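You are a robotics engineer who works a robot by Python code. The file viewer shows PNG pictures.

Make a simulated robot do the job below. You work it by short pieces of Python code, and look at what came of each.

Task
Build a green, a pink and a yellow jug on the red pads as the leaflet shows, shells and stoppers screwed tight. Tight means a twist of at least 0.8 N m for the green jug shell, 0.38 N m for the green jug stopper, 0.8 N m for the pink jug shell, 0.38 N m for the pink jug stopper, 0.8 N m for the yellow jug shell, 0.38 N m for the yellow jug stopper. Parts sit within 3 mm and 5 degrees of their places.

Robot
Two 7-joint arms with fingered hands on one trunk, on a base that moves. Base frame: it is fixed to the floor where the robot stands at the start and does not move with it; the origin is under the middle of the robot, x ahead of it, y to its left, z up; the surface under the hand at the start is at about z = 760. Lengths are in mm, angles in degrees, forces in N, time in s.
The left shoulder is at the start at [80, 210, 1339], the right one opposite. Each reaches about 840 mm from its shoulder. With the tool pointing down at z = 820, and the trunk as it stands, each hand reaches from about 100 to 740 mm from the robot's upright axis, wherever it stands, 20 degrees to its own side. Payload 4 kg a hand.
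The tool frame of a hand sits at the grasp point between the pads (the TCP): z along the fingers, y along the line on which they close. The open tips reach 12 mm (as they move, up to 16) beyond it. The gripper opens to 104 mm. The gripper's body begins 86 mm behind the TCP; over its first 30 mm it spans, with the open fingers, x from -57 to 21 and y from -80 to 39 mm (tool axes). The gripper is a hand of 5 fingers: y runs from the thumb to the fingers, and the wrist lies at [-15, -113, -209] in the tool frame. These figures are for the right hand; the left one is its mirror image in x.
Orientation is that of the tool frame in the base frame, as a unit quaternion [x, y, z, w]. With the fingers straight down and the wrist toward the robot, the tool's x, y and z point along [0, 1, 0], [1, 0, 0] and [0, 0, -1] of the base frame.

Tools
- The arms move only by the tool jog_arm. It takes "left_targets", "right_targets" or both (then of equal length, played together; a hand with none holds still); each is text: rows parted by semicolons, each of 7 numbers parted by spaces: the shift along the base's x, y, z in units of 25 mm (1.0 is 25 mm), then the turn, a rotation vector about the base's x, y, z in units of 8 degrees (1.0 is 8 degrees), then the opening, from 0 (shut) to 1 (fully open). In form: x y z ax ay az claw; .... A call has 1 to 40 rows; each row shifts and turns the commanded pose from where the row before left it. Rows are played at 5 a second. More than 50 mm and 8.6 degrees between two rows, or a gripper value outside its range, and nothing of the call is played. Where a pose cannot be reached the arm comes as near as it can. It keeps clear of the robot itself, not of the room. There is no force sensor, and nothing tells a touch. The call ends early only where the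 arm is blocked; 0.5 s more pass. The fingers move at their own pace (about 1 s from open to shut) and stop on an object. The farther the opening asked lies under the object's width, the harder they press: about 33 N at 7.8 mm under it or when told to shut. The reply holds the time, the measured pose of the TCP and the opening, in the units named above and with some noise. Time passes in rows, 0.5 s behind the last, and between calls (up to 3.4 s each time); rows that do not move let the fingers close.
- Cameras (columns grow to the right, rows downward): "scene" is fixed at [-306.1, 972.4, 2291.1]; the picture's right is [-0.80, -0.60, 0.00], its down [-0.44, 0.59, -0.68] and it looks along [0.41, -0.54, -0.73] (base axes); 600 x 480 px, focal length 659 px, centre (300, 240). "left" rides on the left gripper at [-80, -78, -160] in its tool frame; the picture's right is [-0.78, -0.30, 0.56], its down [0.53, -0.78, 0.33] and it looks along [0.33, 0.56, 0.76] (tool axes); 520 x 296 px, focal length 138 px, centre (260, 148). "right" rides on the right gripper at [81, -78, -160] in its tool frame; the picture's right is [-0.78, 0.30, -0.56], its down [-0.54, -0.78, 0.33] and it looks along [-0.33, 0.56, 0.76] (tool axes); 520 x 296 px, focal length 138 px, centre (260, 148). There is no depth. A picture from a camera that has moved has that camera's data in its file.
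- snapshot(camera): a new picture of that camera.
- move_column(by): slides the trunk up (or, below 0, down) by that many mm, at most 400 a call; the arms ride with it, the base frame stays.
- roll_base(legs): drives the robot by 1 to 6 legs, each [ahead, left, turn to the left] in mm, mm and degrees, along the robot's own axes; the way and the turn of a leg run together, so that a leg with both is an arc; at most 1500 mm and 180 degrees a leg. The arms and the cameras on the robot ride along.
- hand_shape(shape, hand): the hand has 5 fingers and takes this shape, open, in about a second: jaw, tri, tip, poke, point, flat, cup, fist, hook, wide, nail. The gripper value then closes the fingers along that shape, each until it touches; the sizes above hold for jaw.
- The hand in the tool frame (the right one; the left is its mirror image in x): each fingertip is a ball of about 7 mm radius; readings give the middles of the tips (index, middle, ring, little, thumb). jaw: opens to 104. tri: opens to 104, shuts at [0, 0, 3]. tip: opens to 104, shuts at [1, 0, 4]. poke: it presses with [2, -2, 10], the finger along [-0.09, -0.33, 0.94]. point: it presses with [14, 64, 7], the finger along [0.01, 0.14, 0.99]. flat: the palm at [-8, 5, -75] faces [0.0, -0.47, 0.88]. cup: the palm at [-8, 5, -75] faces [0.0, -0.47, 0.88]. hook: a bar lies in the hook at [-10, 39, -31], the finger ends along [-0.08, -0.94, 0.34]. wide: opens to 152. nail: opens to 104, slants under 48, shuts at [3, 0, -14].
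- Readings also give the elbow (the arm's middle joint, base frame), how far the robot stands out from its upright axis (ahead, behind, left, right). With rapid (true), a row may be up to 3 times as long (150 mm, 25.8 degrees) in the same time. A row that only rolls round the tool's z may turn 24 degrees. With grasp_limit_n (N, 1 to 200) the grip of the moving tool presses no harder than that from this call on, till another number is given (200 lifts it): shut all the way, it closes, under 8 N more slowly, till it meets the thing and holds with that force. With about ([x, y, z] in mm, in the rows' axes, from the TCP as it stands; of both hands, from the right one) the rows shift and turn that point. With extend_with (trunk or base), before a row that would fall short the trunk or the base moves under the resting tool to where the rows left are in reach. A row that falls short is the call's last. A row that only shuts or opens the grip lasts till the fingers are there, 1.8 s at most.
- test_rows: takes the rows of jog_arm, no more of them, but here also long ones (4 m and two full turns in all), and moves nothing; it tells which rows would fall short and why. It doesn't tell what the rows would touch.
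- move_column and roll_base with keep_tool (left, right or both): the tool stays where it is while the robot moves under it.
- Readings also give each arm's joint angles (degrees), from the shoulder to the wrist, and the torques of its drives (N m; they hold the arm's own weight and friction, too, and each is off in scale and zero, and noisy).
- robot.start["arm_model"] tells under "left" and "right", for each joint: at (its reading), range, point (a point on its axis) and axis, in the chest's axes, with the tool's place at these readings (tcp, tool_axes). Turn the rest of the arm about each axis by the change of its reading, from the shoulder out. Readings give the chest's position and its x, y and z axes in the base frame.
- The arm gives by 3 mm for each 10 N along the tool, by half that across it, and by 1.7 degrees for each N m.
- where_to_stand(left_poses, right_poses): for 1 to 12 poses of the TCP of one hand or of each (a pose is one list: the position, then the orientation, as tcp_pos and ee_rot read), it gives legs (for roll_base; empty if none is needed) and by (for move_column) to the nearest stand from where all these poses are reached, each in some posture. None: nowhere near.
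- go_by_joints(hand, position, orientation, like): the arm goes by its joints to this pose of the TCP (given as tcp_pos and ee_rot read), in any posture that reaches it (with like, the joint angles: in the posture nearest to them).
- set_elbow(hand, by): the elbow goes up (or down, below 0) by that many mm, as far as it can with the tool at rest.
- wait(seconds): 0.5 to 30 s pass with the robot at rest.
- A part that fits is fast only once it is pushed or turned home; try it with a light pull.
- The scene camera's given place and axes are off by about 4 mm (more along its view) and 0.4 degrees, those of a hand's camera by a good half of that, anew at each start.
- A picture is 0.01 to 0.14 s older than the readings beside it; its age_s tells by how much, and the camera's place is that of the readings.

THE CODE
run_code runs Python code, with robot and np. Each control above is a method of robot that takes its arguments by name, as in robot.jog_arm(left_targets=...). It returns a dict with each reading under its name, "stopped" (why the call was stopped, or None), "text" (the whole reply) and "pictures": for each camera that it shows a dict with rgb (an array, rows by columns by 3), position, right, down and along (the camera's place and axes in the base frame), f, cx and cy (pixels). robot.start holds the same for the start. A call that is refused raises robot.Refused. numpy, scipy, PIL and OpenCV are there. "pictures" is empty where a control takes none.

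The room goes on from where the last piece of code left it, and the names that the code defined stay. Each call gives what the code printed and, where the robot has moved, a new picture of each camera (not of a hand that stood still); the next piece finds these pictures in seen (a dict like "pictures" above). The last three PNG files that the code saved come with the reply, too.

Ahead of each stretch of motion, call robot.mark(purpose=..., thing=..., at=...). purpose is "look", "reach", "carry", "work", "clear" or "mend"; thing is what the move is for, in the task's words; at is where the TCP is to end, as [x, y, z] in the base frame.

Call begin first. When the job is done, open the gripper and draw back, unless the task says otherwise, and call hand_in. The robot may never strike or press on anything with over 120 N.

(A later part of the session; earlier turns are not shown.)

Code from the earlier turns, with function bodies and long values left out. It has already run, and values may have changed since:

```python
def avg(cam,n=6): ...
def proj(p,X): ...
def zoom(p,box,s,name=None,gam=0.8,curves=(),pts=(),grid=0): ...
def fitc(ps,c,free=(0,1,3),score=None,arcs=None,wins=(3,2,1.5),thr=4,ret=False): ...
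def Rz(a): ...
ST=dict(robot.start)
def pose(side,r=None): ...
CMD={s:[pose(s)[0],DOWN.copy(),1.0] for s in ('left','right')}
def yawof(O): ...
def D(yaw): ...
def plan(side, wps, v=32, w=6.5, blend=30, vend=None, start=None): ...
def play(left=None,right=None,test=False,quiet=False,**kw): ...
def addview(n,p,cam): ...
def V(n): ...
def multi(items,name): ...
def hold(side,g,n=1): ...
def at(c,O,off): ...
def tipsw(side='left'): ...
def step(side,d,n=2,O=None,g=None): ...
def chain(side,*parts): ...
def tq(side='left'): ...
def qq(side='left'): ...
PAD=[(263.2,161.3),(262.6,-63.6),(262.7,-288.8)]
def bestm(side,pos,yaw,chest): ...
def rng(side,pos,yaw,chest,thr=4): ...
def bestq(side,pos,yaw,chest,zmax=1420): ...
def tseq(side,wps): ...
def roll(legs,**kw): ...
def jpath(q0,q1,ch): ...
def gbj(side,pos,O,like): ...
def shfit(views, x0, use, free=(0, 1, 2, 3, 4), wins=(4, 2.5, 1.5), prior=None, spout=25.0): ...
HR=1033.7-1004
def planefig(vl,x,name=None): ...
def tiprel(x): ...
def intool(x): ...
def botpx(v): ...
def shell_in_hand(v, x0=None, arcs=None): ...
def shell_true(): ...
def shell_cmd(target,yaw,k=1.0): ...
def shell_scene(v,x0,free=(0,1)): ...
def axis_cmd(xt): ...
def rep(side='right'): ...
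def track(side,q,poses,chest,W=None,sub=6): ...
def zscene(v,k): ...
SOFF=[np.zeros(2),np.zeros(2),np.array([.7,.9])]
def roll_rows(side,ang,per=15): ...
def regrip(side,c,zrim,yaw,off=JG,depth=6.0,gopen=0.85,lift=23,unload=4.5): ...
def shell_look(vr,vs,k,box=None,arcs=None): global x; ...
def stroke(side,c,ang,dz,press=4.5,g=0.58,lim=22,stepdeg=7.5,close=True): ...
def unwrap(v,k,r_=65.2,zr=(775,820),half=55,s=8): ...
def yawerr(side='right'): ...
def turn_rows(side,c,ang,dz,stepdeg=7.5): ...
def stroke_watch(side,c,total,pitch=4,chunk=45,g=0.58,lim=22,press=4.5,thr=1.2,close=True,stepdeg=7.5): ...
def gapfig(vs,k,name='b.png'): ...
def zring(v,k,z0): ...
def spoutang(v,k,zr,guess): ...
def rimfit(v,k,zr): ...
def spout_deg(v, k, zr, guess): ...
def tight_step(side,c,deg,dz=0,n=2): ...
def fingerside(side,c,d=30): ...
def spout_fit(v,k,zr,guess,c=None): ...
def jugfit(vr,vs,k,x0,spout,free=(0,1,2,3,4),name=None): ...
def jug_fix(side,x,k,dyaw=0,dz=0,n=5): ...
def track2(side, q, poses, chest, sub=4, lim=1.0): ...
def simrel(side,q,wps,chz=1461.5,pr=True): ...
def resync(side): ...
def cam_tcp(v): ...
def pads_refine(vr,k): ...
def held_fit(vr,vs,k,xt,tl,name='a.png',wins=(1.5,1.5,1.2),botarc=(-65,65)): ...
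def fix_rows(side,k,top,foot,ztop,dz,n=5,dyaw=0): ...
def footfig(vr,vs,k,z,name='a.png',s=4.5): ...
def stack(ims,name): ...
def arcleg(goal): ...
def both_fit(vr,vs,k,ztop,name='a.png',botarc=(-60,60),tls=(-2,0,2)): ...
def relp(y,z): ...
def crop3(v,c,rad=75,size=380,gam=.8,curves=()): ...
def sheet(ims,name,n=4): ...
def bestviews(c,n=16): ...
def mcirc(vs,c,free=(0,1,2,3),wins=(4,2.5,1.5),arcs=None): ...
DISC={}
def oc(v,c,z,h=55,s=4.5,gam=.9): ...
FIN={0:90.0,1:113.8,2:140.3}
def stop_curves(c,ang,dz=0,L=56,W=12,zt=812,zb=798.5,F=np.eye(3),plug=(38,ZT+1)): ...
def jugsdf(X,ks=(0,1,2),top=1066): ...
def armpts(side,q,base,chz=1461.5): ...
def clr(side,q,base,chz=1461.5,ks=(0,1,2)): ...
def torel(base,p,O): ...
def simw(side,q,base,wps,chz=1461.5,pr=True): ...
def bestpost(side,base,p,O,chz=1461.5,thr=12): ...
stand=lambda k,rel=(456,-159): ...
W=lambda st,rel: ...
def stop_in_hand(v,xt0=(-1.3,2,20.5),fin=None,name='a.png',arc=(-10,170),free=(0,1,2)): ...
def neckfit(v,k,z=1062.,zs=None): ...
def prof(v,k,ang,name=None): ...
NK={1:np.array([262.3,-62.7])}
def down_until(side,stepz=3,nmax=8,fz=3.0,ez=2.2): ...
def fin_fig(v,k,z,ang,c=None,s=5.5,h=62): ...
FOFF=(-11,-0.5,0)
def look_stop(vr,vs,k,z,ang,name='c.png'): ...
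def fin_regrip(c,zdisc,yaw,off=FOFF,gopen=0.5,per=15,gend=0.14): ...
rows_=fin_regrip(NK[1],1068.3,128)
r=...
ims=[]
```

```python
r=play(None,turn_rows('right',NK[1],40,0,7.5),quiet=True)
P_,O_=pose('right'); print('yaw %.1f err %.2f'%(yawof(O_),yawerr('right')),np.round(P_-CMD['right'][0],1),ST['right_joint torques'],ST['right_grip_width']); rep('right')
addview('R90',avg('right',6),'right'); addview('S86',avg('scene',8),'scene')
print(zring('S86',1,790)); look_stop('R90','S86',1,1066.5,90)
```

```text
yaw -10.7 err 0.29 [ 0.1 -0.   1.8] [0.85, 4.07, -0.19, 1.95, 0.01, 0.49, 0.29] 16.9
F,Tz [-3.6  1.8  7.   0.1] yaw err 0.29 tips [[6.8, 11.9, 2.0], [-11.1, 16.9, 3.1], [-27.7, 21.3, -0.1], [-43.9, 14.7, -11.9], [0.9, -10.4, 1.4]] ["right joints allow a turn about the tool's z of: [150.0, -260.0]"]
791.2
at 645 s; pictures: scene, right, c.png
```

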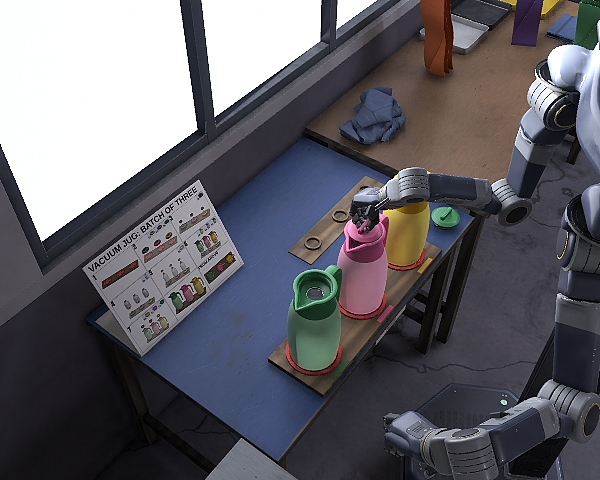

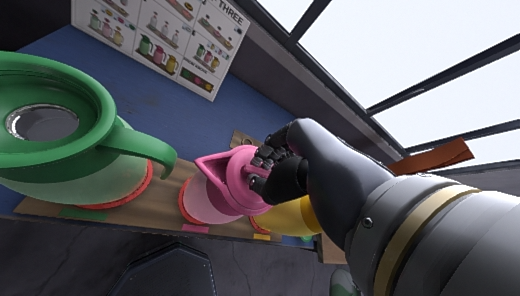

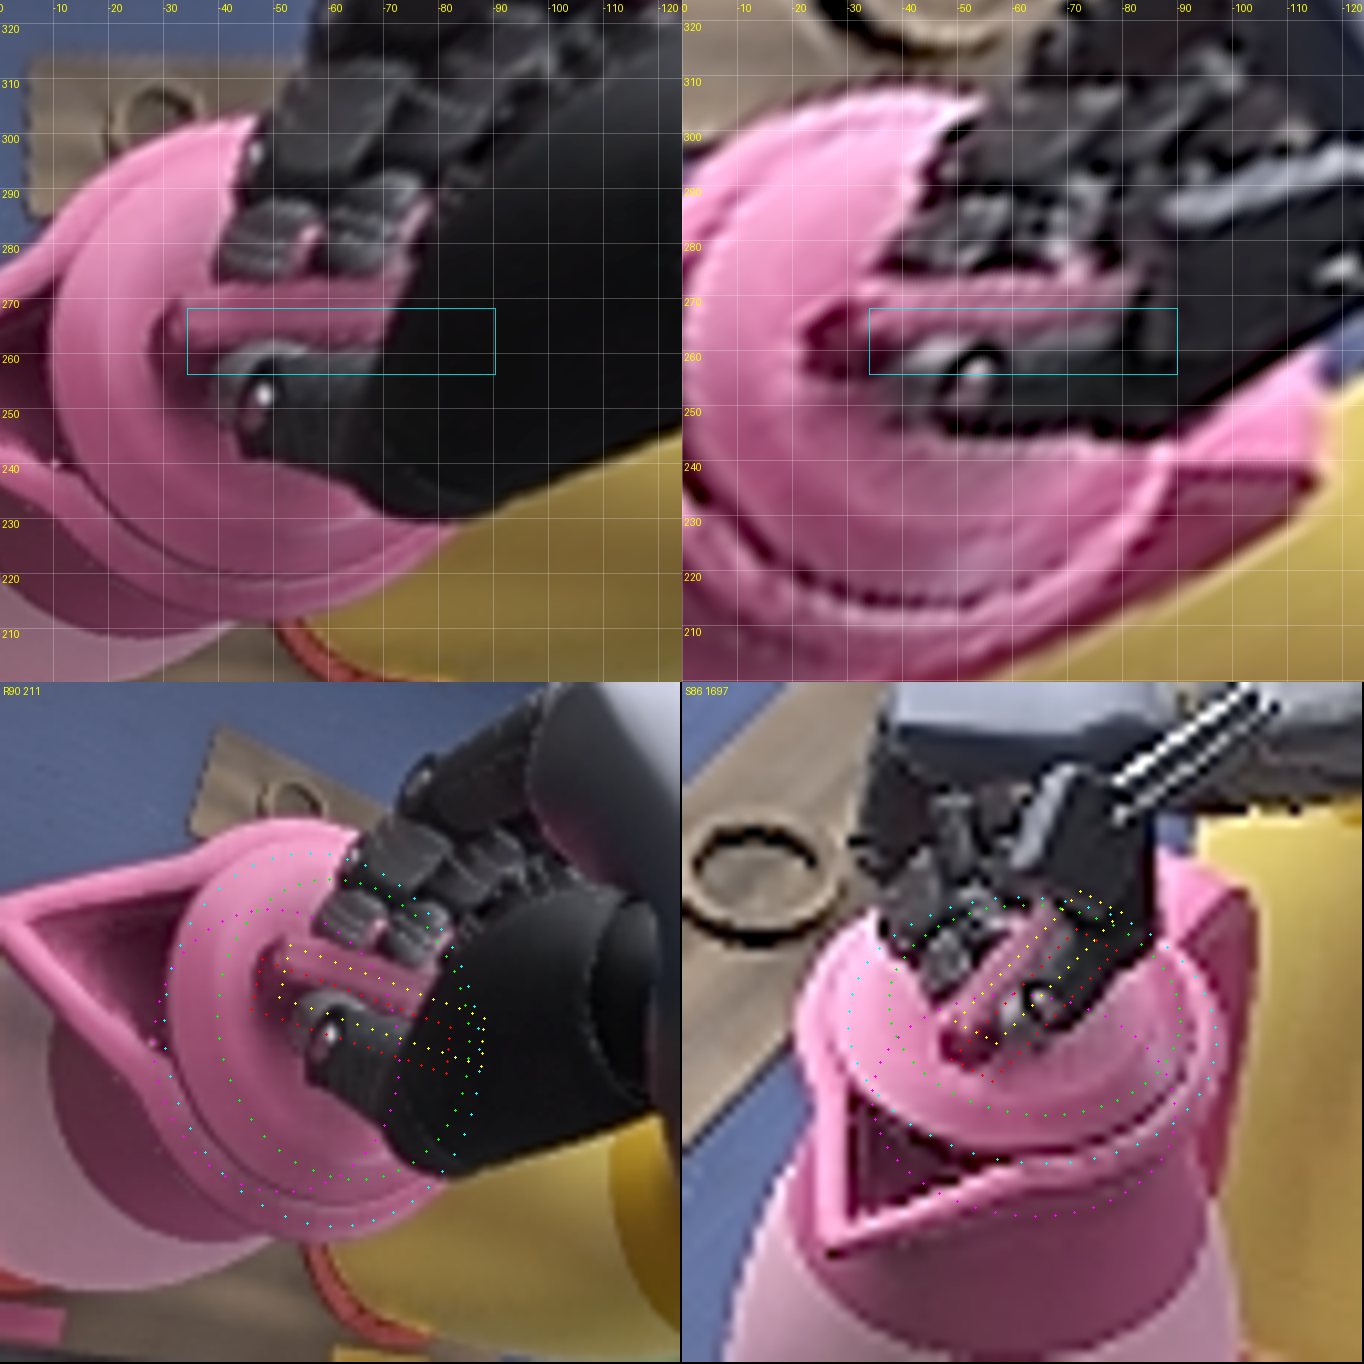

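```python
robot.mark(purpose='clear',thing='pink jug stopper',at=[270,-80,1135])
rows_=chain('right',lambda:step('right',(-4,-1.5,1),2),lambda:hold('right',0.32,1))
p=rows_[-1][0]
rows_+=plan('right',[(p+[0,0,28],None,None,14),(np.array([272,-80,1137.]),D(15),None,20)],w=8,start=rows_[-1])
r=play(None,rows_); print(r['stopped'],'out of reach' in r['text'],ST['right_fingertips'])
addview('R91',avg('right',6),'right'); addview('S87',avg('scene',8),'scene')
print(zring('S87',1,790)); look_stop('R91','S87',1,1066.5,91)
x=jugfit('R91','S87',1,np.r_[PAD[1],1062-HR,0,0],92,name='b.png')
```

```text
t 648.5 stopped: None
right tcp [ 271.5  -79.5 1135.1] yaw 15.0 err [-0.5  0.5 -1.9] rot err [ 0.  -0.3 -0. ] grip 49.1 
   q [-8.9, 8.3, -1.7, 115.1, -15.1, -88.8, 21.4] elbow [-18.8, -282.2, 1160.5] 
   tq [0.12, 5.59, -0.84, 4.15, -0.3, 0.95, 0.18]
chest [-207.9, -153.6, 1461.0] base [-207.5, -156.4, 29.9]
None False [[5.9, 31.2, 2.8], [-10.7, 31.4, 3.0], [-28.2, 31.5, 0.6], [-42.9, 33.6, -12.0], [-0.3, -31.5, 2.3]]
789.2
R91 S87 top [  -2.2    2.6 1065.2] foot [ -0.5   1.5 792.8] tilt [-0.2 -0.3] (77, 0.67)
at 648 s; pictures: scene, right, c.png, b.png
```

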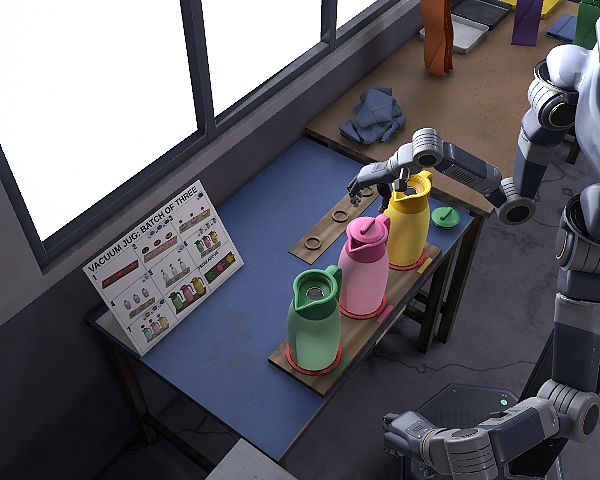

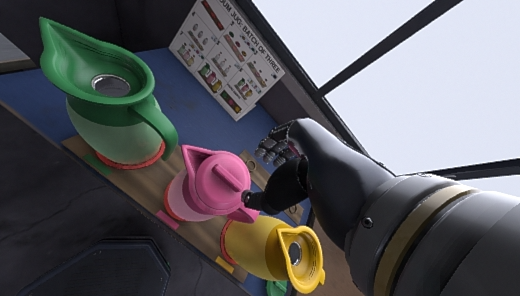

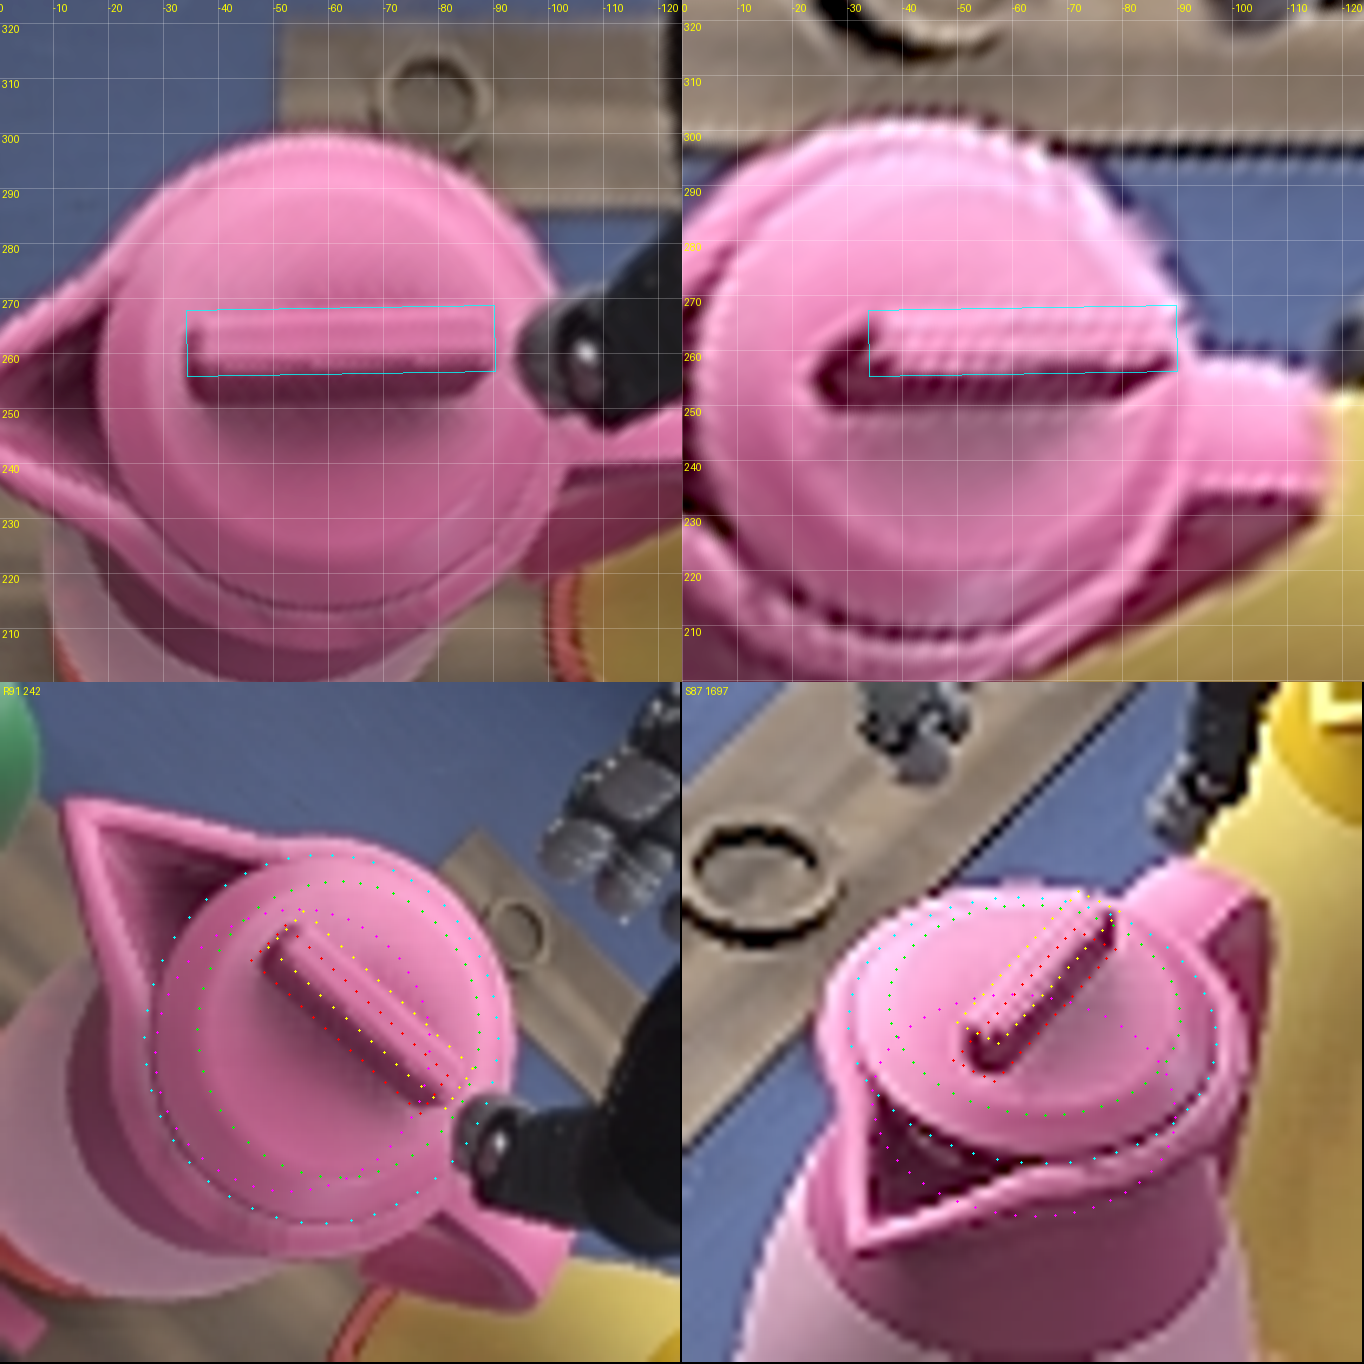

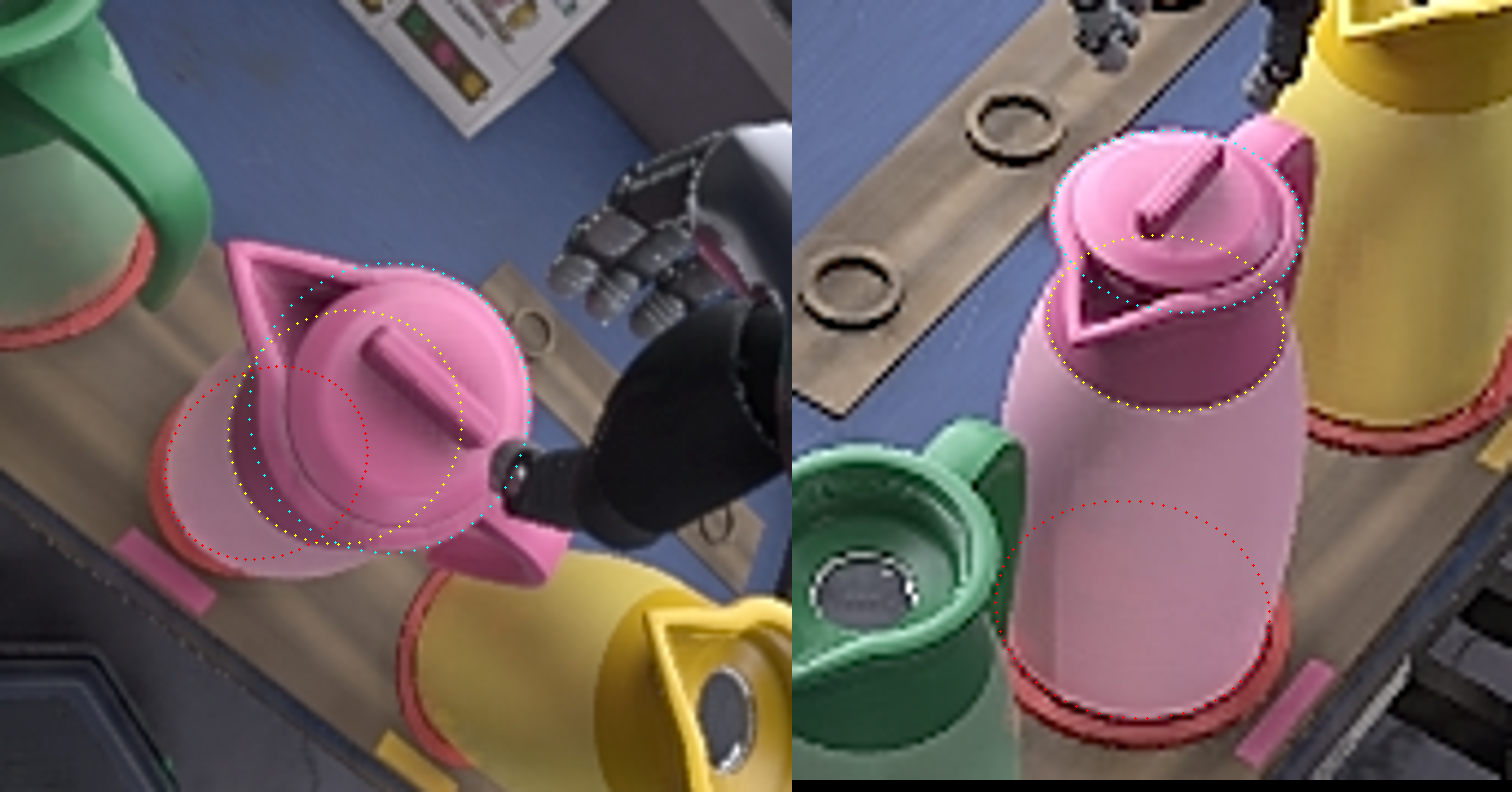

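```python
OY=D(50.3); gy=at((*DISC[2][:2],809.8),OY,FOFF)
robot.mark(purpose='reach',thing='yellow jug stopper',at=[float(v) for v in np.round(gy)])
b=np.array(ST['robot x, y, heading'],float); s2=np.r_[np.array(PAD[2])-(Rz(b[2])@[456,-159,0])[:2],b[2]]
r=roll([arcleg(s2)])
e=pose('right')[0]-CMD['right'][0]; CMD['right'][0]=CMD['right'][0]+np.r_[e[:2],-1]
b=np.array(ST['robot x, y, heading'],float)
addview('R92',avg('right',6),'right')
wps=[(np.r_[gy[:2]+[-5,5],1095],D(44)),(gy+[0,0,150],OY),(gy+[0,0,24],OY),(gy,OY)]
q=simw('right',qq('right'),b,wps)
gg=at((*DISC[0][:2],809.8),D(0),FOFF)
q=simw('right',q,b,[(np.r_[gy[:2],1100],D(30)),((*PAD[2],1135),3),((*PAD[2],1090),3),((*PAD[2],1090),-50),((*PAD[2],1090),40),((*PAD[2],1090),130),((*PAD[2],1090),40),((*PAD[2],1090),-20),((*PAD[2],1135),0),(np.r_[gg[:2],1090],0),(gg+[0,0,130],0),(gg,0)])
```

```text
t 650.4 stopped: None
left tcp [-146.2  206.6 1147.1] yaw -19.6 err [-3.4  6.  -2.9] rot err [-0.4  0.1  0.3] grip 77.3 
   q [85.5, 40.3, -39.3, 82.8, 66.3, -109.9, -76.7] elbow [-335.9, 3.6, 1223.1] 
   tq [1.34, 8.3, 3.57, 3.38, 1.06, 0.16, -0.16]
right tcp [ 274.1 -297.9 1133.7] yaw 15.1 err [ 3.8  3.6 -3.3] rot err [ 0.2 -0.1 -0.2] grip 49.1 
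   q [-8.8, 8.6, -1.5, 114.9, -14.6, -89.0, 21.3] elbow [-15.8, -505.3, 1163.9] 
   tq [0.31, 5.07, -0.77, 4.46, -0.38, 0.77, 0.17]
chest [-208.4, -371.6, 1461.9] base [-208.8, -380.4, 30.2]
[ 356 -474 1095] 43 [ 21  15  19  99  24 -90 -49] elz 1166 err 0.0 {'upper': 219, 'elbow': 212, 'fore': 210, 'wrist': 154, 'cam': 187, 'palm': 124}
[ 361 -479  960] 50 [ 23  12  20  76  30 -72 -69] elz 1163 err 0.0 {'upper': 233, 'elbow': 226, 'fore': 154, 'wrist': 89, 'cam': 79, 'palm': 88}
[ 361 -479  834] 50 [ 26  17  22  45  36 -52 -88] elz 1169 err 0.0 {'upper': 211, 'elbow': 204, 'fore': 113, 'wrist': 87, 'cam': 51, 'palm': 88}
[ 361 -479  810] 50 [ 28  20  23  37  38 -48 -94] elz 1173 err 0.0 {'upper': 202, 'elbow': 195, 'fore': 110, 'wrist': 87, 'cam': 51, 'palm': 88}
[ 361 -479 1100] 29 [ 18  12  20 103  18 -85 -35] elz 1164 err 0.0 {'upper': 229, 'elbow': 222, 'fore': 214, 'wrist': 156, 'cam': 187, 'palm': 140}
[ 263 -289 1135] 3 [-15  12  -4 111 -25 -95  38] elz 1163 err 0.0 {'upper': 237, 'elbow': 230, 'fore': 214, 'wrist': 133, 'cam': 205, 'palm': 93}
[ 263 -289 1090] 3 [-15   6  -4 107 -25 -87  42] elz 1161 err 0.0 {'upper': 258, 'elbow': 251, 'fore': 189, 'wrist': 88, 'cam': 161, 'palm': 48}
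[ 263 -289 1090] -50 [ -31   24    8   86  -43 -114   88] elz 1178 err 0.0 {'upper': 203, 'elbow': 196, 'fore': 171, 'wrist': 88, 'cam': 155, 'palm': 48}
[ 263 -289 1090] 40 [-16   3  12 110   3 -77  -6] elz 1160 err 0.0 {'upper': 273, 'elbow': 266, 'fore': 192, 'wrist': 88, 'cam': 162, 'palm': 48}
[ 263 -289 1090] 130 [  10   30   -3   77   40 -114  -93] elz 1191 err 0.0 {'upper': 171, 'elbow': 164, 'fore': 163, 'wrist': 88, 'cam': 162, 'palm': 48}
[ 263 -289 1090] 40 [ -3   3  -1 110   4 -77  -5] elz 1160 err 0.0 {'upper': 272, 'elbow': 265, 'fore': 192, 'wrist': 88, 'cam': 162, 'palm': 48}
[ 263 -289 1090] -20 [ -17   13   -8  100  -34 -100   66] elz 1165 err 0.0 {'upper': 230, 'elbow': 223, 'fore': 181, 'wrist': 88, 'cam': 157, 'palm': 48}
[ 263 -289 1135] 0 [-13  12  -8 111 -27 -97  42] elz 1164 err 0.0 {'upper': 232, 'elbow': 225, 'fore': 212, 'wrist': 133, 'cam': 204, 'palm': 93}
[ 222 -488 1090] 0 [  3 -25  14 130  -4 -71  16] elz 1196 err 0.0 {'upper': 407, 'elbow': 409, 'fore': 259, 'wrist': 146, 'cam': 185, 'palm': 93}
[ 222 -488  940] 0 [  4 -27  10 103 -11 -41  25] elz 1203 err 0.0 {'upper': 417, 'elbow': 424, 'fore': 153, 'wrist': 71, 'cam': 87, 'palm': 55}
[ 222 -488  810] 0 [ 10 -18   7  71 -22 -19  33] elz 1181 err 0.0 {'upper': 380, 'elbow': 374, 'fore': 125, 'wrist': 71, 'cam': 66, 'palm': 55}
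at 650 s; pictures: scene, right, left
```

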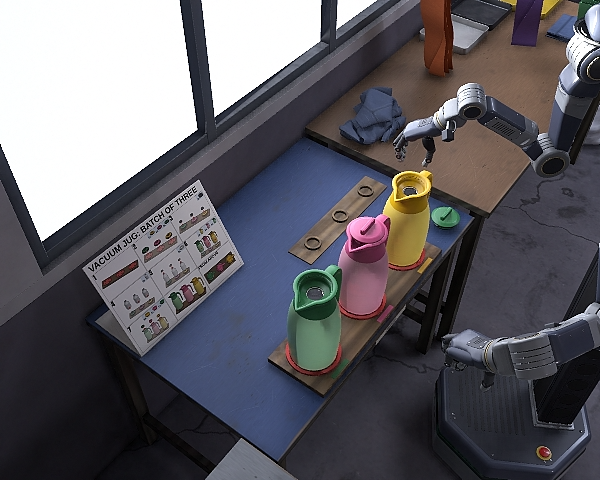

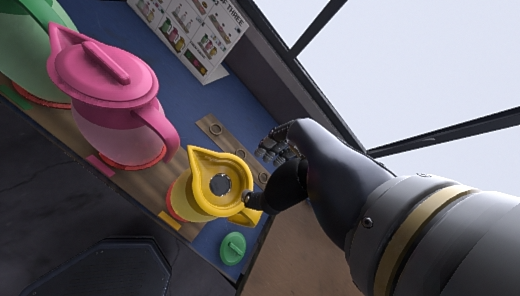

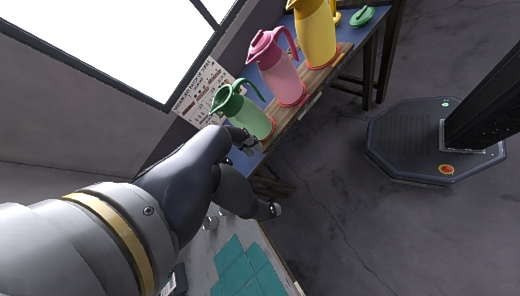

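```python
p=V('R92')
print('rim',fitc(p,(*PAD[2],1062,53),free=(0,1),arcs=[(-40,40),(140,230)],wins=(3,2,1.3)),'hole',fitc(p,(*PAD[2],1032.3,20.9),free=(0,1),wins=(3,2,1.3)))
print('green',mcirc(['R92'],DISC[0],free=(0,1),wins=(3,2,1.5)))
spout_fit('R92',2,1058,90).save('b.png')
rows_=plan('right',[(np.r_[gy[:2]+[-5,5],1105],D(44),0.26),(gy+[0,0,150],OY,None),(gy+[0,0,24],None,None,18)],v=30,w=8)
r=play(None,rows_); print(r['stopped'],'out of reach' in r['text'],ST['right_fingertips'])
addview('R93',avg('right',6),'right')
c,info=mcirc(['R93'],DISC[2],free=(0,1),wins=(3,2,1.5)); print(c,info)
print(clr('right',qq('right'),np.array(ST['robot x, y, heading'])), np.round(tipsw('right'),1))
sheet([crop3('R93',DISC[2][:3],size=700,curves=stop_curves(c,FIN[2]))],'a.png',1)
```

```text
rim (array([ 262.8, -288.3, 1062. ,   53. ]), (72, 0.22)) hole (array([ 263.1, -288.2, 1032.3,   20.9]), (66, 0.75))
green (array([ 220.3, -500.4,  790. ,   45.6]), (60, 0.25))
t 655.5 stopped: None
right tcp [ 360.4 -482.   833.2] yaw 50.1 err [-0.7 -3.3 -0.6] rot err [ 0.2  0.5 -0.2] grip 40.9 
   q [27.5, 17.3, 21.8, 44.8, 36.2, -52.8, -89.2] elbow [35.0, -507.6, 1169.7] 
   tq [0.02, 7.56, -1.01, 4.67, 0.79, 0.18, 0.17]
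chest [-209.1, -377.9, 1462.4] base [-208.9, -380.8, 30.2]
None False [[6.6, 27.0, 4.0], [-10.4, 26.6, 4.0], [-28.0, 27.6, 0.0], [-42.9, 30.0, -12.6], [0.3, -27.4, 2.8]]
[ 369.1 -486.1  789.5   45.9] (47, 0.73)
{'upper': 211, 'elbow': 204, 'fore': 118, 'wrist': 93, 'cam': 58, 'palm': 91} [[ 372.6 -457.   829.2]
 [ 385.4 -468.2  829. ]
 [ 399.6 -478.8  832.8]
 [ 412.7 -486.5  845.3]
 [ 342.6 -502.8  830.5]]
at 656 s; pictures: scene, right, left, b.png, a.png
```

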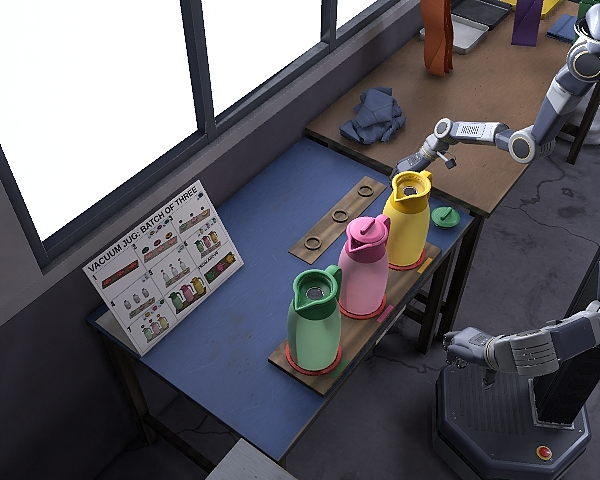

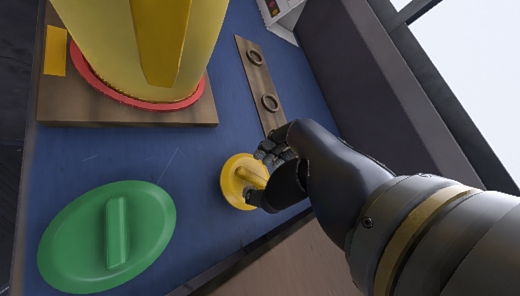

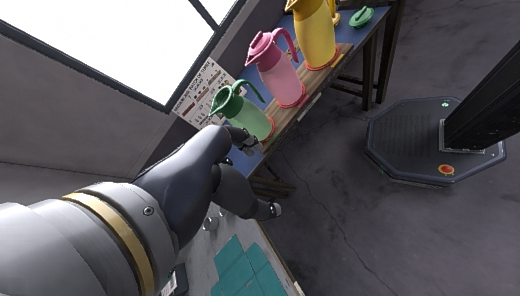

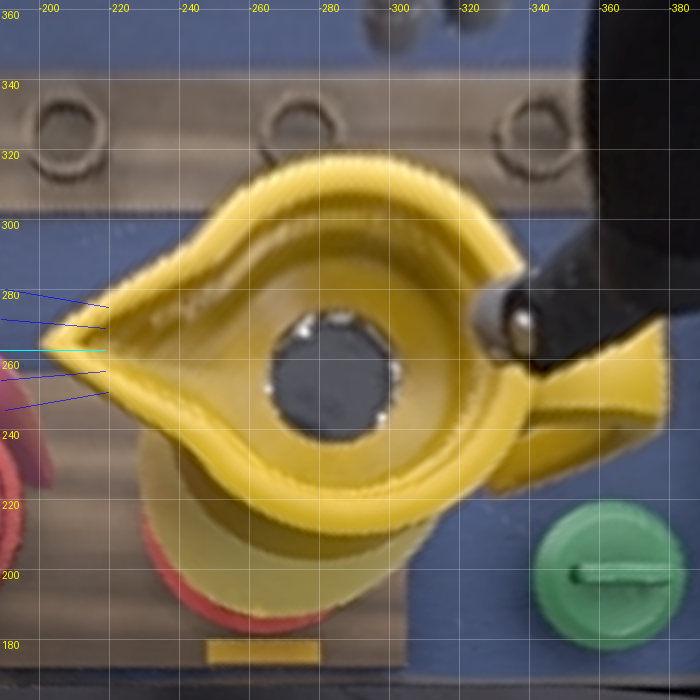

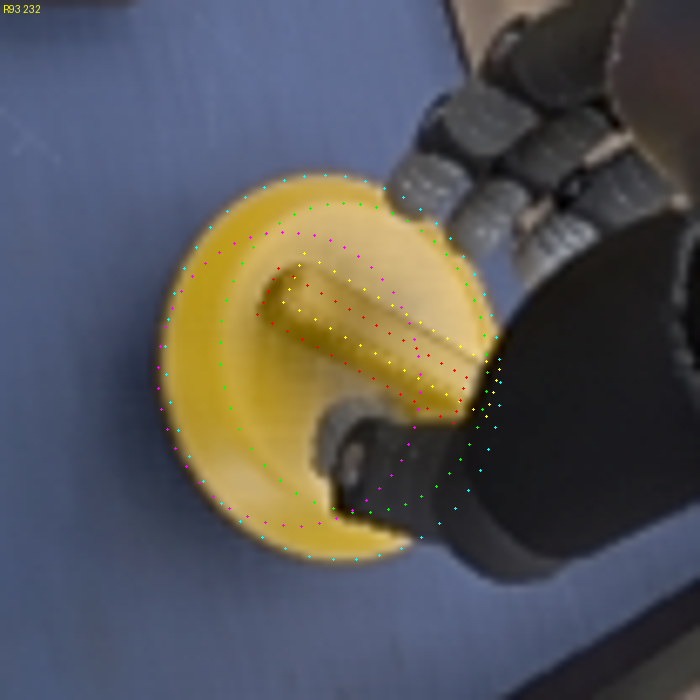

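```python
CMD['right'][0]=CMD['right'][0]+np.array([-0.5,-2.8,-0.3])
DISC[0]=mcirc(['R93'],DISC[0],free=(0,1),wins=(3,2,1.5))[0]; print('green',DISC[0])
gy=at((369.2,-486.1,809.6),OY,(-10,-1.5,0))
r=play(None,step('right',gy-CMD['right'][0],3,g=0.2)); print(np.round(tipsw('right'),1))
if abs(pose('right')[0][2]-809.6)<1.8:
    r=play(None,hold('right',0.0,1),grasp_limit_n=22); print(ST['right_fingertips'])
    f=np.array(ST['right_fingertips']); gap=f[:2,1].mean()-f[4,1]; print('gap',gap)
    if 19<gap<28:
        robot.mark(purpose='carry',thing='yellow jug stopper',at=[263,-278,1091])
        r=play(None,plan('right',[(CMD['right'][0]+[0,0,40],None,None,12)])); print(ST['right_fingertips'])
addview('R94',avg('right',6),'right')
x,xt=stop_in_hand('R94',xt0=(-10,-1.5,20),arc=(25,165),free=(0,1),fin=90)
```

```text
green [ 220.6 -499.1  790.    45.6]
t 656.6 stopped: None
right tcp [ 361.3 -480.5  810.2] yaw 50.1 err [-1.2 -1.9  0.6] rot err [ 0.3  0.5 -0.2] grip 31.6 
   q [29.0, 20.3, 22.3, 36.0, 37.8, -48.5, -94.4] elbow [52.3, -510.5, 1174.6] 
   tq [-0.15, 7.51, -1.05, 4.24, 0.58, 0.07, 0.17]
chest [-209.0, -377.9, 1462.5] base [-208.9, -380.8, 30.2]
[[ 371.8 -460.5  805.7]
 [ 385.4 -469.4  806.2]
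 [ 396.9 -480.9  809.6]
 [ 410.1 -487.6  821.7]
 [ 347.  -498.2  807.2]]
t 657.9 stopped: None
right tcp [ 361.  -480.   810.2] yaw 50.2 err [-1.5 -1.4  0.6] rot err [ 0.3  0.5 -0.1] grip 9.8 
   q [28.9, 20.2, 22.3, 36.1, 37.7, -48.5, -94.3] elbow [52.3, -510.5, 1174.6] 
   tq [0.45, 8.14, -0.93, 3.96, 0.7, 0.12, 0.12]
chest [-209.1, -377.8, 1462.4] base [-208.9, -380.8, 30.2]
[[5.9, 11.3, 4.5], [-10.6, 10.3, 3.3], [-26.6, 10.0, 0.8], [-43.0, 8.3, -12.2], [-0.1, -14.2, 2.4]]
gap 25.0
t 659.4 stopped: None
right tcp [ 363.4 -479.2  848.3] yaw 50.0 err [ 0.9 -0.6 -1.3] rot err [ 0.2  0.3 -0.3] grip 8.1 
   q [26.4, 16.2, 21.2, 49.4, 35.3, -54.9, -85.5] elbow [30.5, -508.4, 1167.8] 
   tq [0.36, 7.94, -0.95, 4.5, 0.73, 0.15, 0.15]
chest [-209.1, -377.9, 1462.4] base [-208.9, -380.8, 30.2]
[[5.3, 13.0, 3.8], [-11.1, 9.8, 4.6], [-27.4, 7.8, -0.1], [-43.0, 8.3, -12.2], [1.8, -11.1, 1.9]]
R94 [ 370.4 -487.   828.2    0.     0. ] (28, 0.46) in tool [-10.5  -1.5  20. ]
at 659 s; pictures: scene, right, a.png
```

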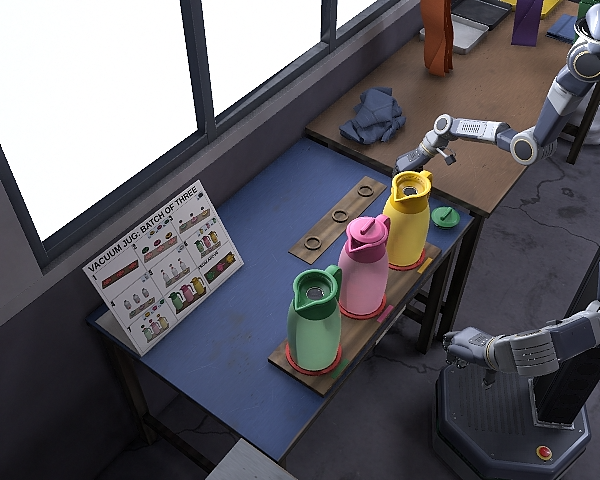

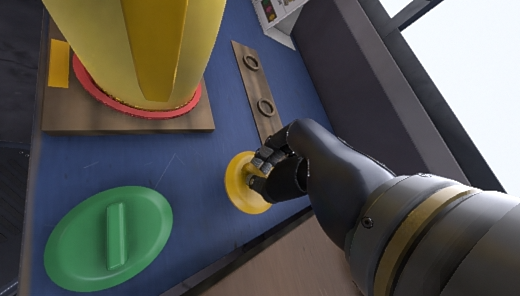

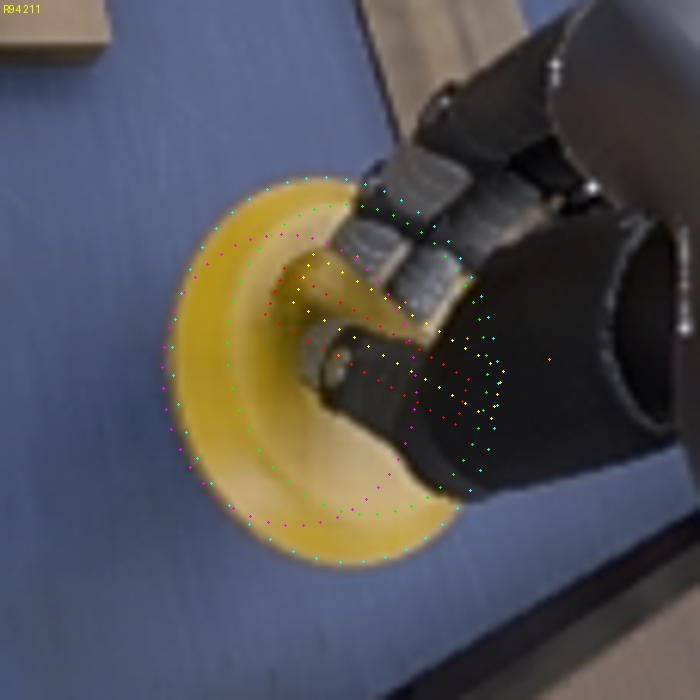

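```python
for arc in ((25,165),(25,215)):
    x,xt=stop_in_hand('R94',xt0=(-10.5,-1.5,20),arc=arc,free=(0,1,3,4),fin=82,name=None)
    x,xt=stop_in_hand('R94',xt0=(-10.5,-1.5,20),arc=arc,free=(0,1,2,3,4),fin=82,name=None)
x,xt=stop_in_hand('R94',xt0=(-10.5,-1.5,20),arc=(25,215),free=(0,1,2),fin=82,name='a.png')
```

```text
R94 [ 370.  -487.   828.2   -0.7    1.3] (28, 0.41) in tool [-10.3  -1.7  20. ]
R94 [ 370.5 -486.8  826.7    0.1    1.8] (28, 0.4) in tool [-10.4  -1.3  21.5]
R94 [ 369.6 -487.3  828.2   -0.2    2.5] (37, 0.48) in tool [-10.1  -2.2  20. ]
R94 [ 369.4 -487.4  829.8   -1.2    1.1] (37, 0.46) in tool [-10.   -2.4  18.5]
R94 [ 369.8 -487.4  829.4    0.     0. ] (37, 0.51) in tool [-10.3  -2.1  18.8]
at 659 s; pictures: a.png
```

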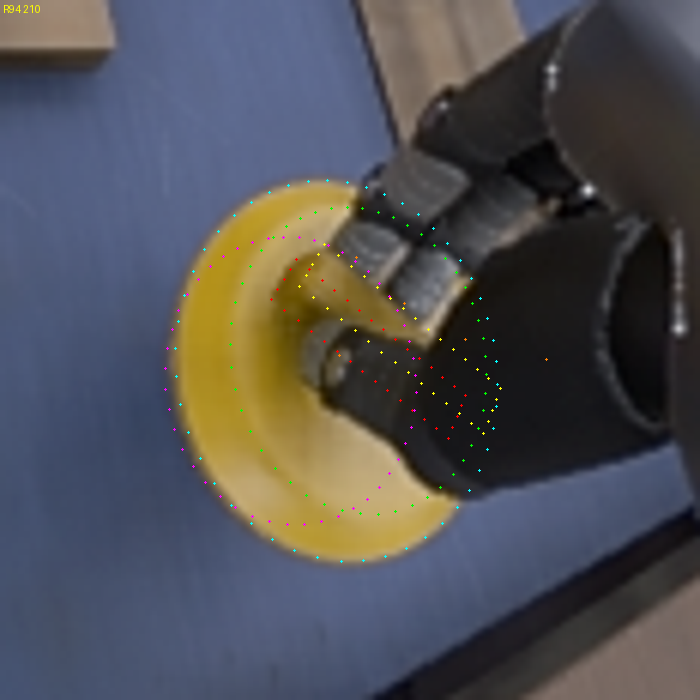

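```python
XS=np.array([-10.3,-1.9,19.6]); NK[2]=np.array([262.8,-288.4])
pc=at((*NK[2],1112),D(4),XS); p=CMD['right'][0]
rows_=plan('right',[(np.r_[p[:2],1080],D(38),None),(np.array([335,-420,1136.]),D(24),None),(pc+[0,0,4],D(4),None,24),(pc+[0,0,-6],None,None,10)],v=28,w=6.5)
r=play(None,rows_); print(r['stopped'],'out of reach' in r['text'],ST['right_fingertips'])
addview('R95',avg('right',6),'right'); addview('S88',avg('scene',8),'scene')
x,xt=stop_in_hand('R95',xt0=XS,arc=(25,200),free=(0,1),fin=83)
print('rim',fitc(V('R95'),(*PAD[2],1062,53),free=(0,1),arcs=[(135,215)],wins=(3,2,1.3)))
```

```text
t 664.6 stopped: None
right tcp [ 262.  -277.9 1125.6] yaw 4.0 err [-2.   0.1  0. ] rot err [ 0.3 -0.2 -0. ] grip 7.2 
   q [-14.3, 10.8, -5.6, 110.2, -24.8, -92.8, 38.8] elbow [-9.2, -496.2, 1161.3] 
   tq [0.38, 5.99, -0.46, 4.18, -0.46, 0.75, 0.15]
chest [-208.8, -377.3, 1462.4] base [-208.9, -380.8, 30.2]
None False [[5.9, 11.9, 4.2], [-11.1, 9.8, 4.6], [-27.4, 7.8, -0.1], [-43.0, 8.3, -12.2], [0.4, -11.7, 2.8]]
R95 [ 262.  -288.9 1105.9    0.     0. ] (34, 0.87) in tool [-11.1  -0.9  19.6]
rim (array([ 262.3, -287.3, 1062. ,   53. ]), (70, 0.2))
at 665 s; pictures: scene, right, a.png
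```

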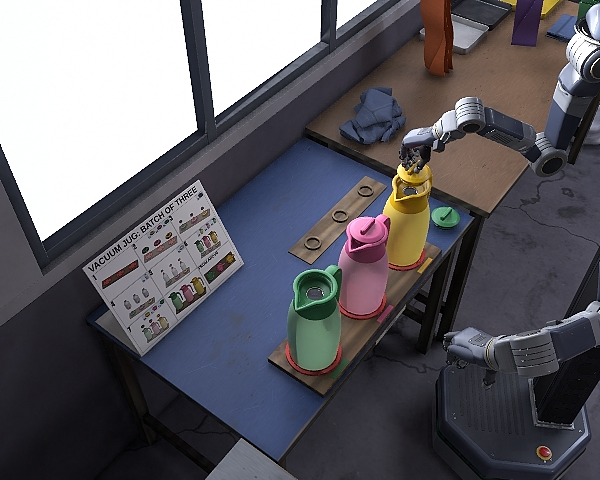

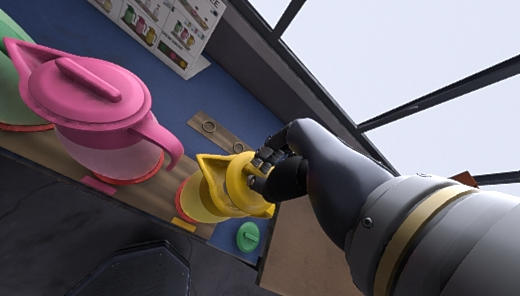

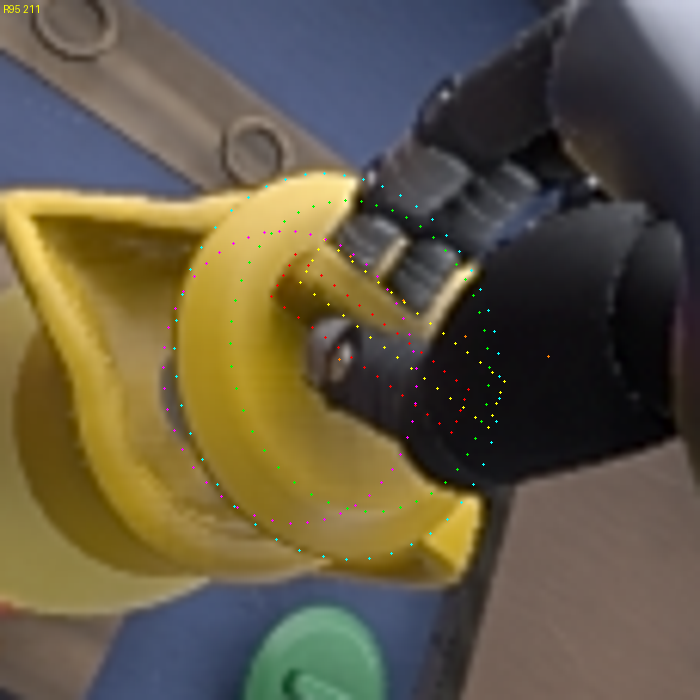

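```python
p=CMD['right'][0]
r=play(None,plan('right',[(p+[0.6,1.0,-12],None,None,9),(np.r_[p[:2]+[0.6,1.0],1097],None,None,8)]),quiet=True); t0=tq('right'); e0=pose('right')[0]-CMD['right'][0]; print(e0)
r=play(None,step('right',(0,0,-9.5),3)); rep('right')
addview('R96',avg('right',6),'right'); addview('S89',avg('scene',8),'scene')
look_stop('R96','S89',2,1070.8,87)
```

```text
[-1.1 -0.6 -1.8]
t 667.1 stopped: None
right tcp [ 262.7 -277.5 1090.7] yaw 4.3 err [-1.9 -0.5  3.2] rot err [ 0.5 -0.6  0.3] grip 7.3 
   q [-14.1, 7.1, -5.5, 106.3, -25.1, -85.5, 41.8] elbow [-21.8, -509.8, 1161.7] 
   tq [0.95, 3.69, -0.04, 2.22, -0.32, -0.01, 0.04]
chest [-210.9, -377.4, 1461.4] base [-208.9, -380.8, 30.2]
F,Tz [ 0.1  1.4  6.8 -0. ] yaw err 0.30 tips [[5.9, 11.9, 4.2], [-12.1, 9.9, 2.7], [-27.4, 7.8, -0.1], [-43.0, 8.3, -12.2], [0.4, -11.7, 2.8]] ["right joints allow a turn about the tool's z of: [160.0, -240.0]"]
at 667 s; pictures: scene, right, c.png
```

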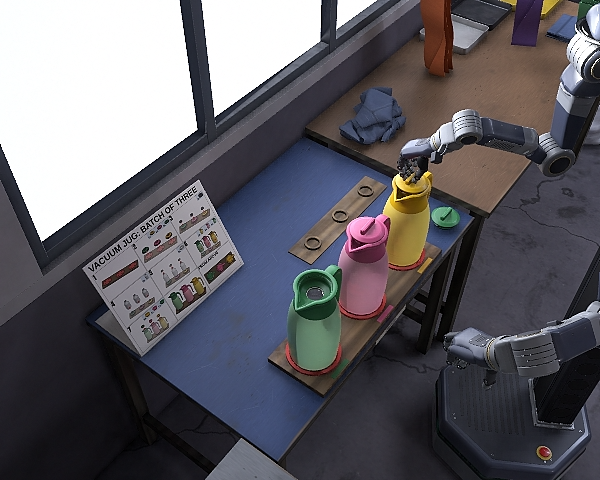

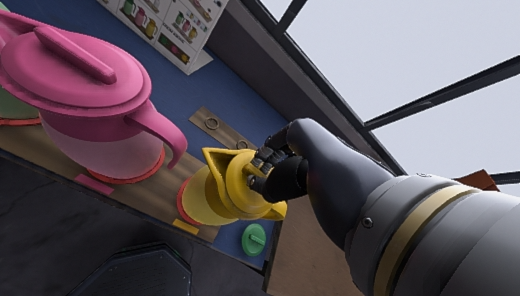

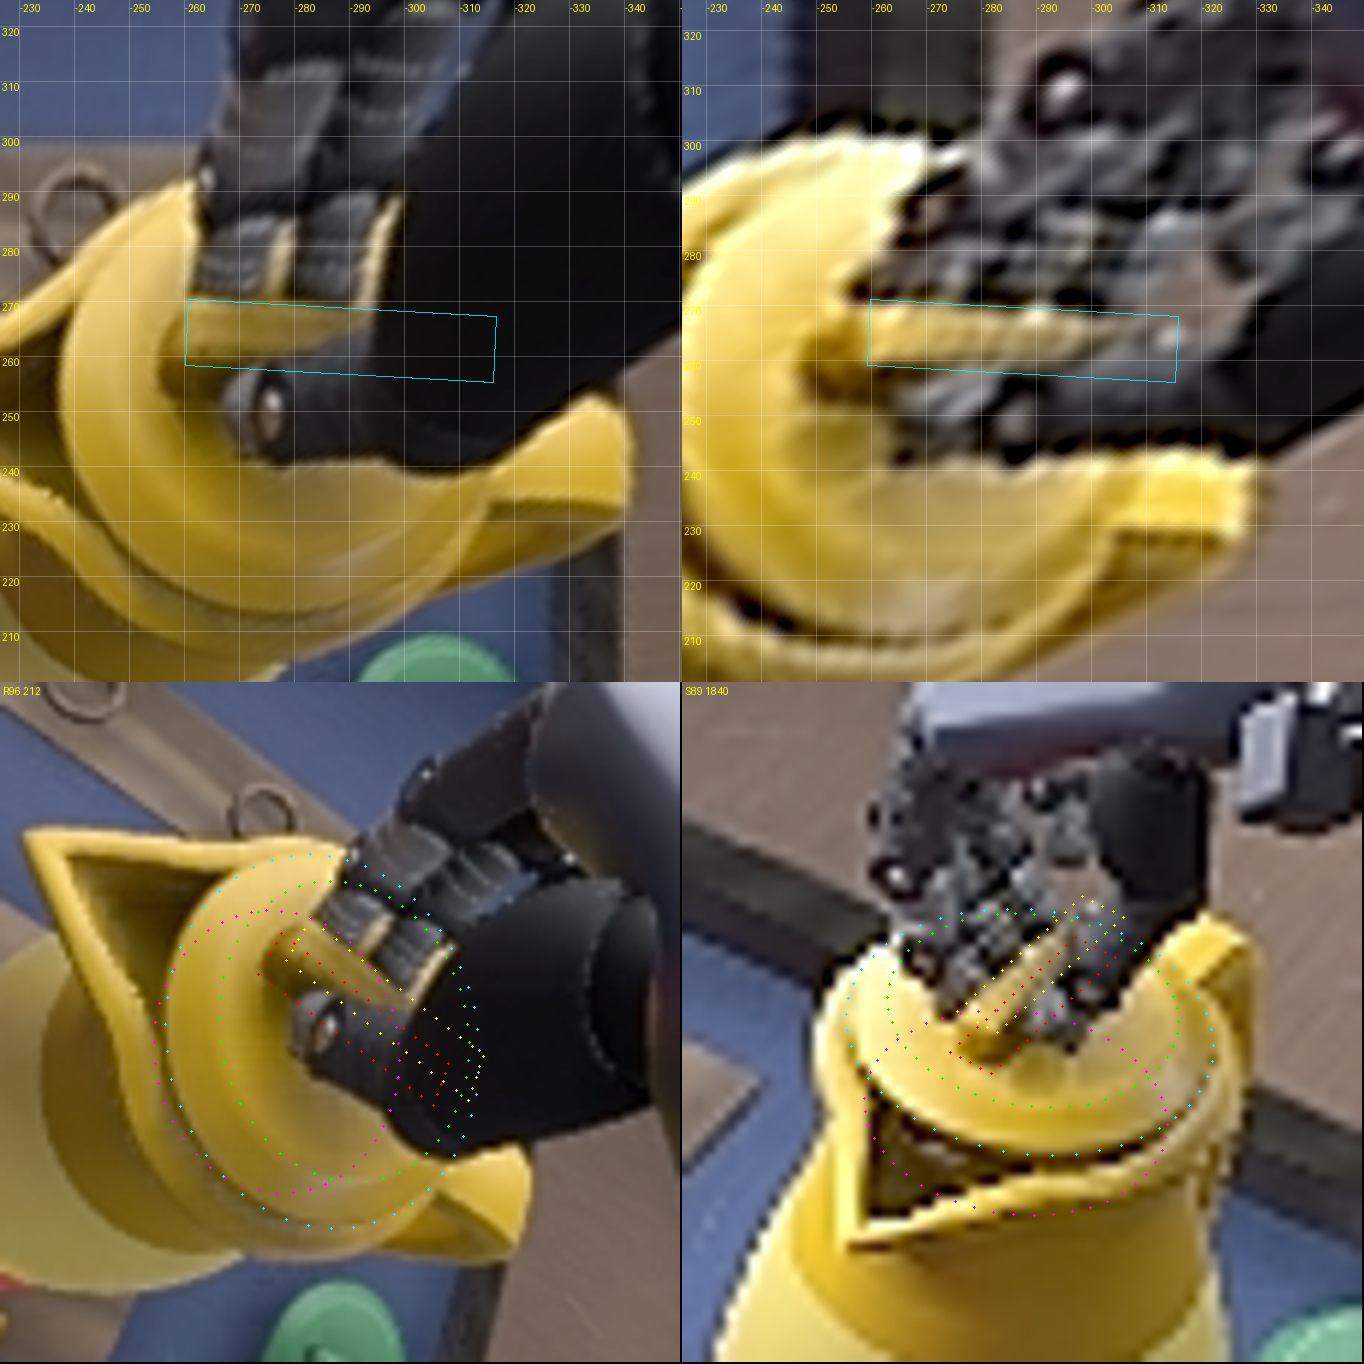

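```python
robot.mark(purpose='work',thing='yellow jug stopper',at=[263,-278,1084])
CMD['right'][0]=CMD['right'][0]+np.array([-1.4,-0.4,0])
r=stroke('right',NK[2],-54,-0.6,close=False,lim=22)
addview('R97',avg('right',6),'right'); addview('S90',avg('scene',8),'scene')
f=np.array(ST['right_fingertips']); sl=np.degrees(np.arctan(np.polyfit(f[:3,0],f[:3,1],1)[0])); print('fin by tips',yawof(pose('right')[1])+90-sl)
look_stop('R97','S90',2,1070.2,35)
```

```text
t 669.3 stopped: None
right tcp [ 272.6 -283.3 1091.5] yaw -50.0 err [ 0.7 -1.1  4.6] rot err [ 0.  -0.4 -0. ] grip 7.0 
   q [-22.5, 24.7, -2.6, 84.9, -38.5, -114.3, 90.4] elbow [30.5, -435.3, 1179.5] 
   tq [0.15, 5.45, -0.37, 2.26, -0.17, -0.06, 0.19]
chest [-210.4, -377.4, 1460.8] base [-208.9, -380.9, 30.2]
F,Tz [2.3 0.  4.4 0.2] yaw err -0.01 tips [[5.5, 10.7, 4.1], [-12.1, 9.9, 2.7], [-27.6, 9.3, 0.2], [-43.0, 8.3, -12.2], [0.4, -11.7, 2.8]] ["right joints allow a turn about the tool's z of: [110.0, -290.0]"]
fin by tips 37.559230263586436
at 669 s; pictures: scene, right, c.png
```

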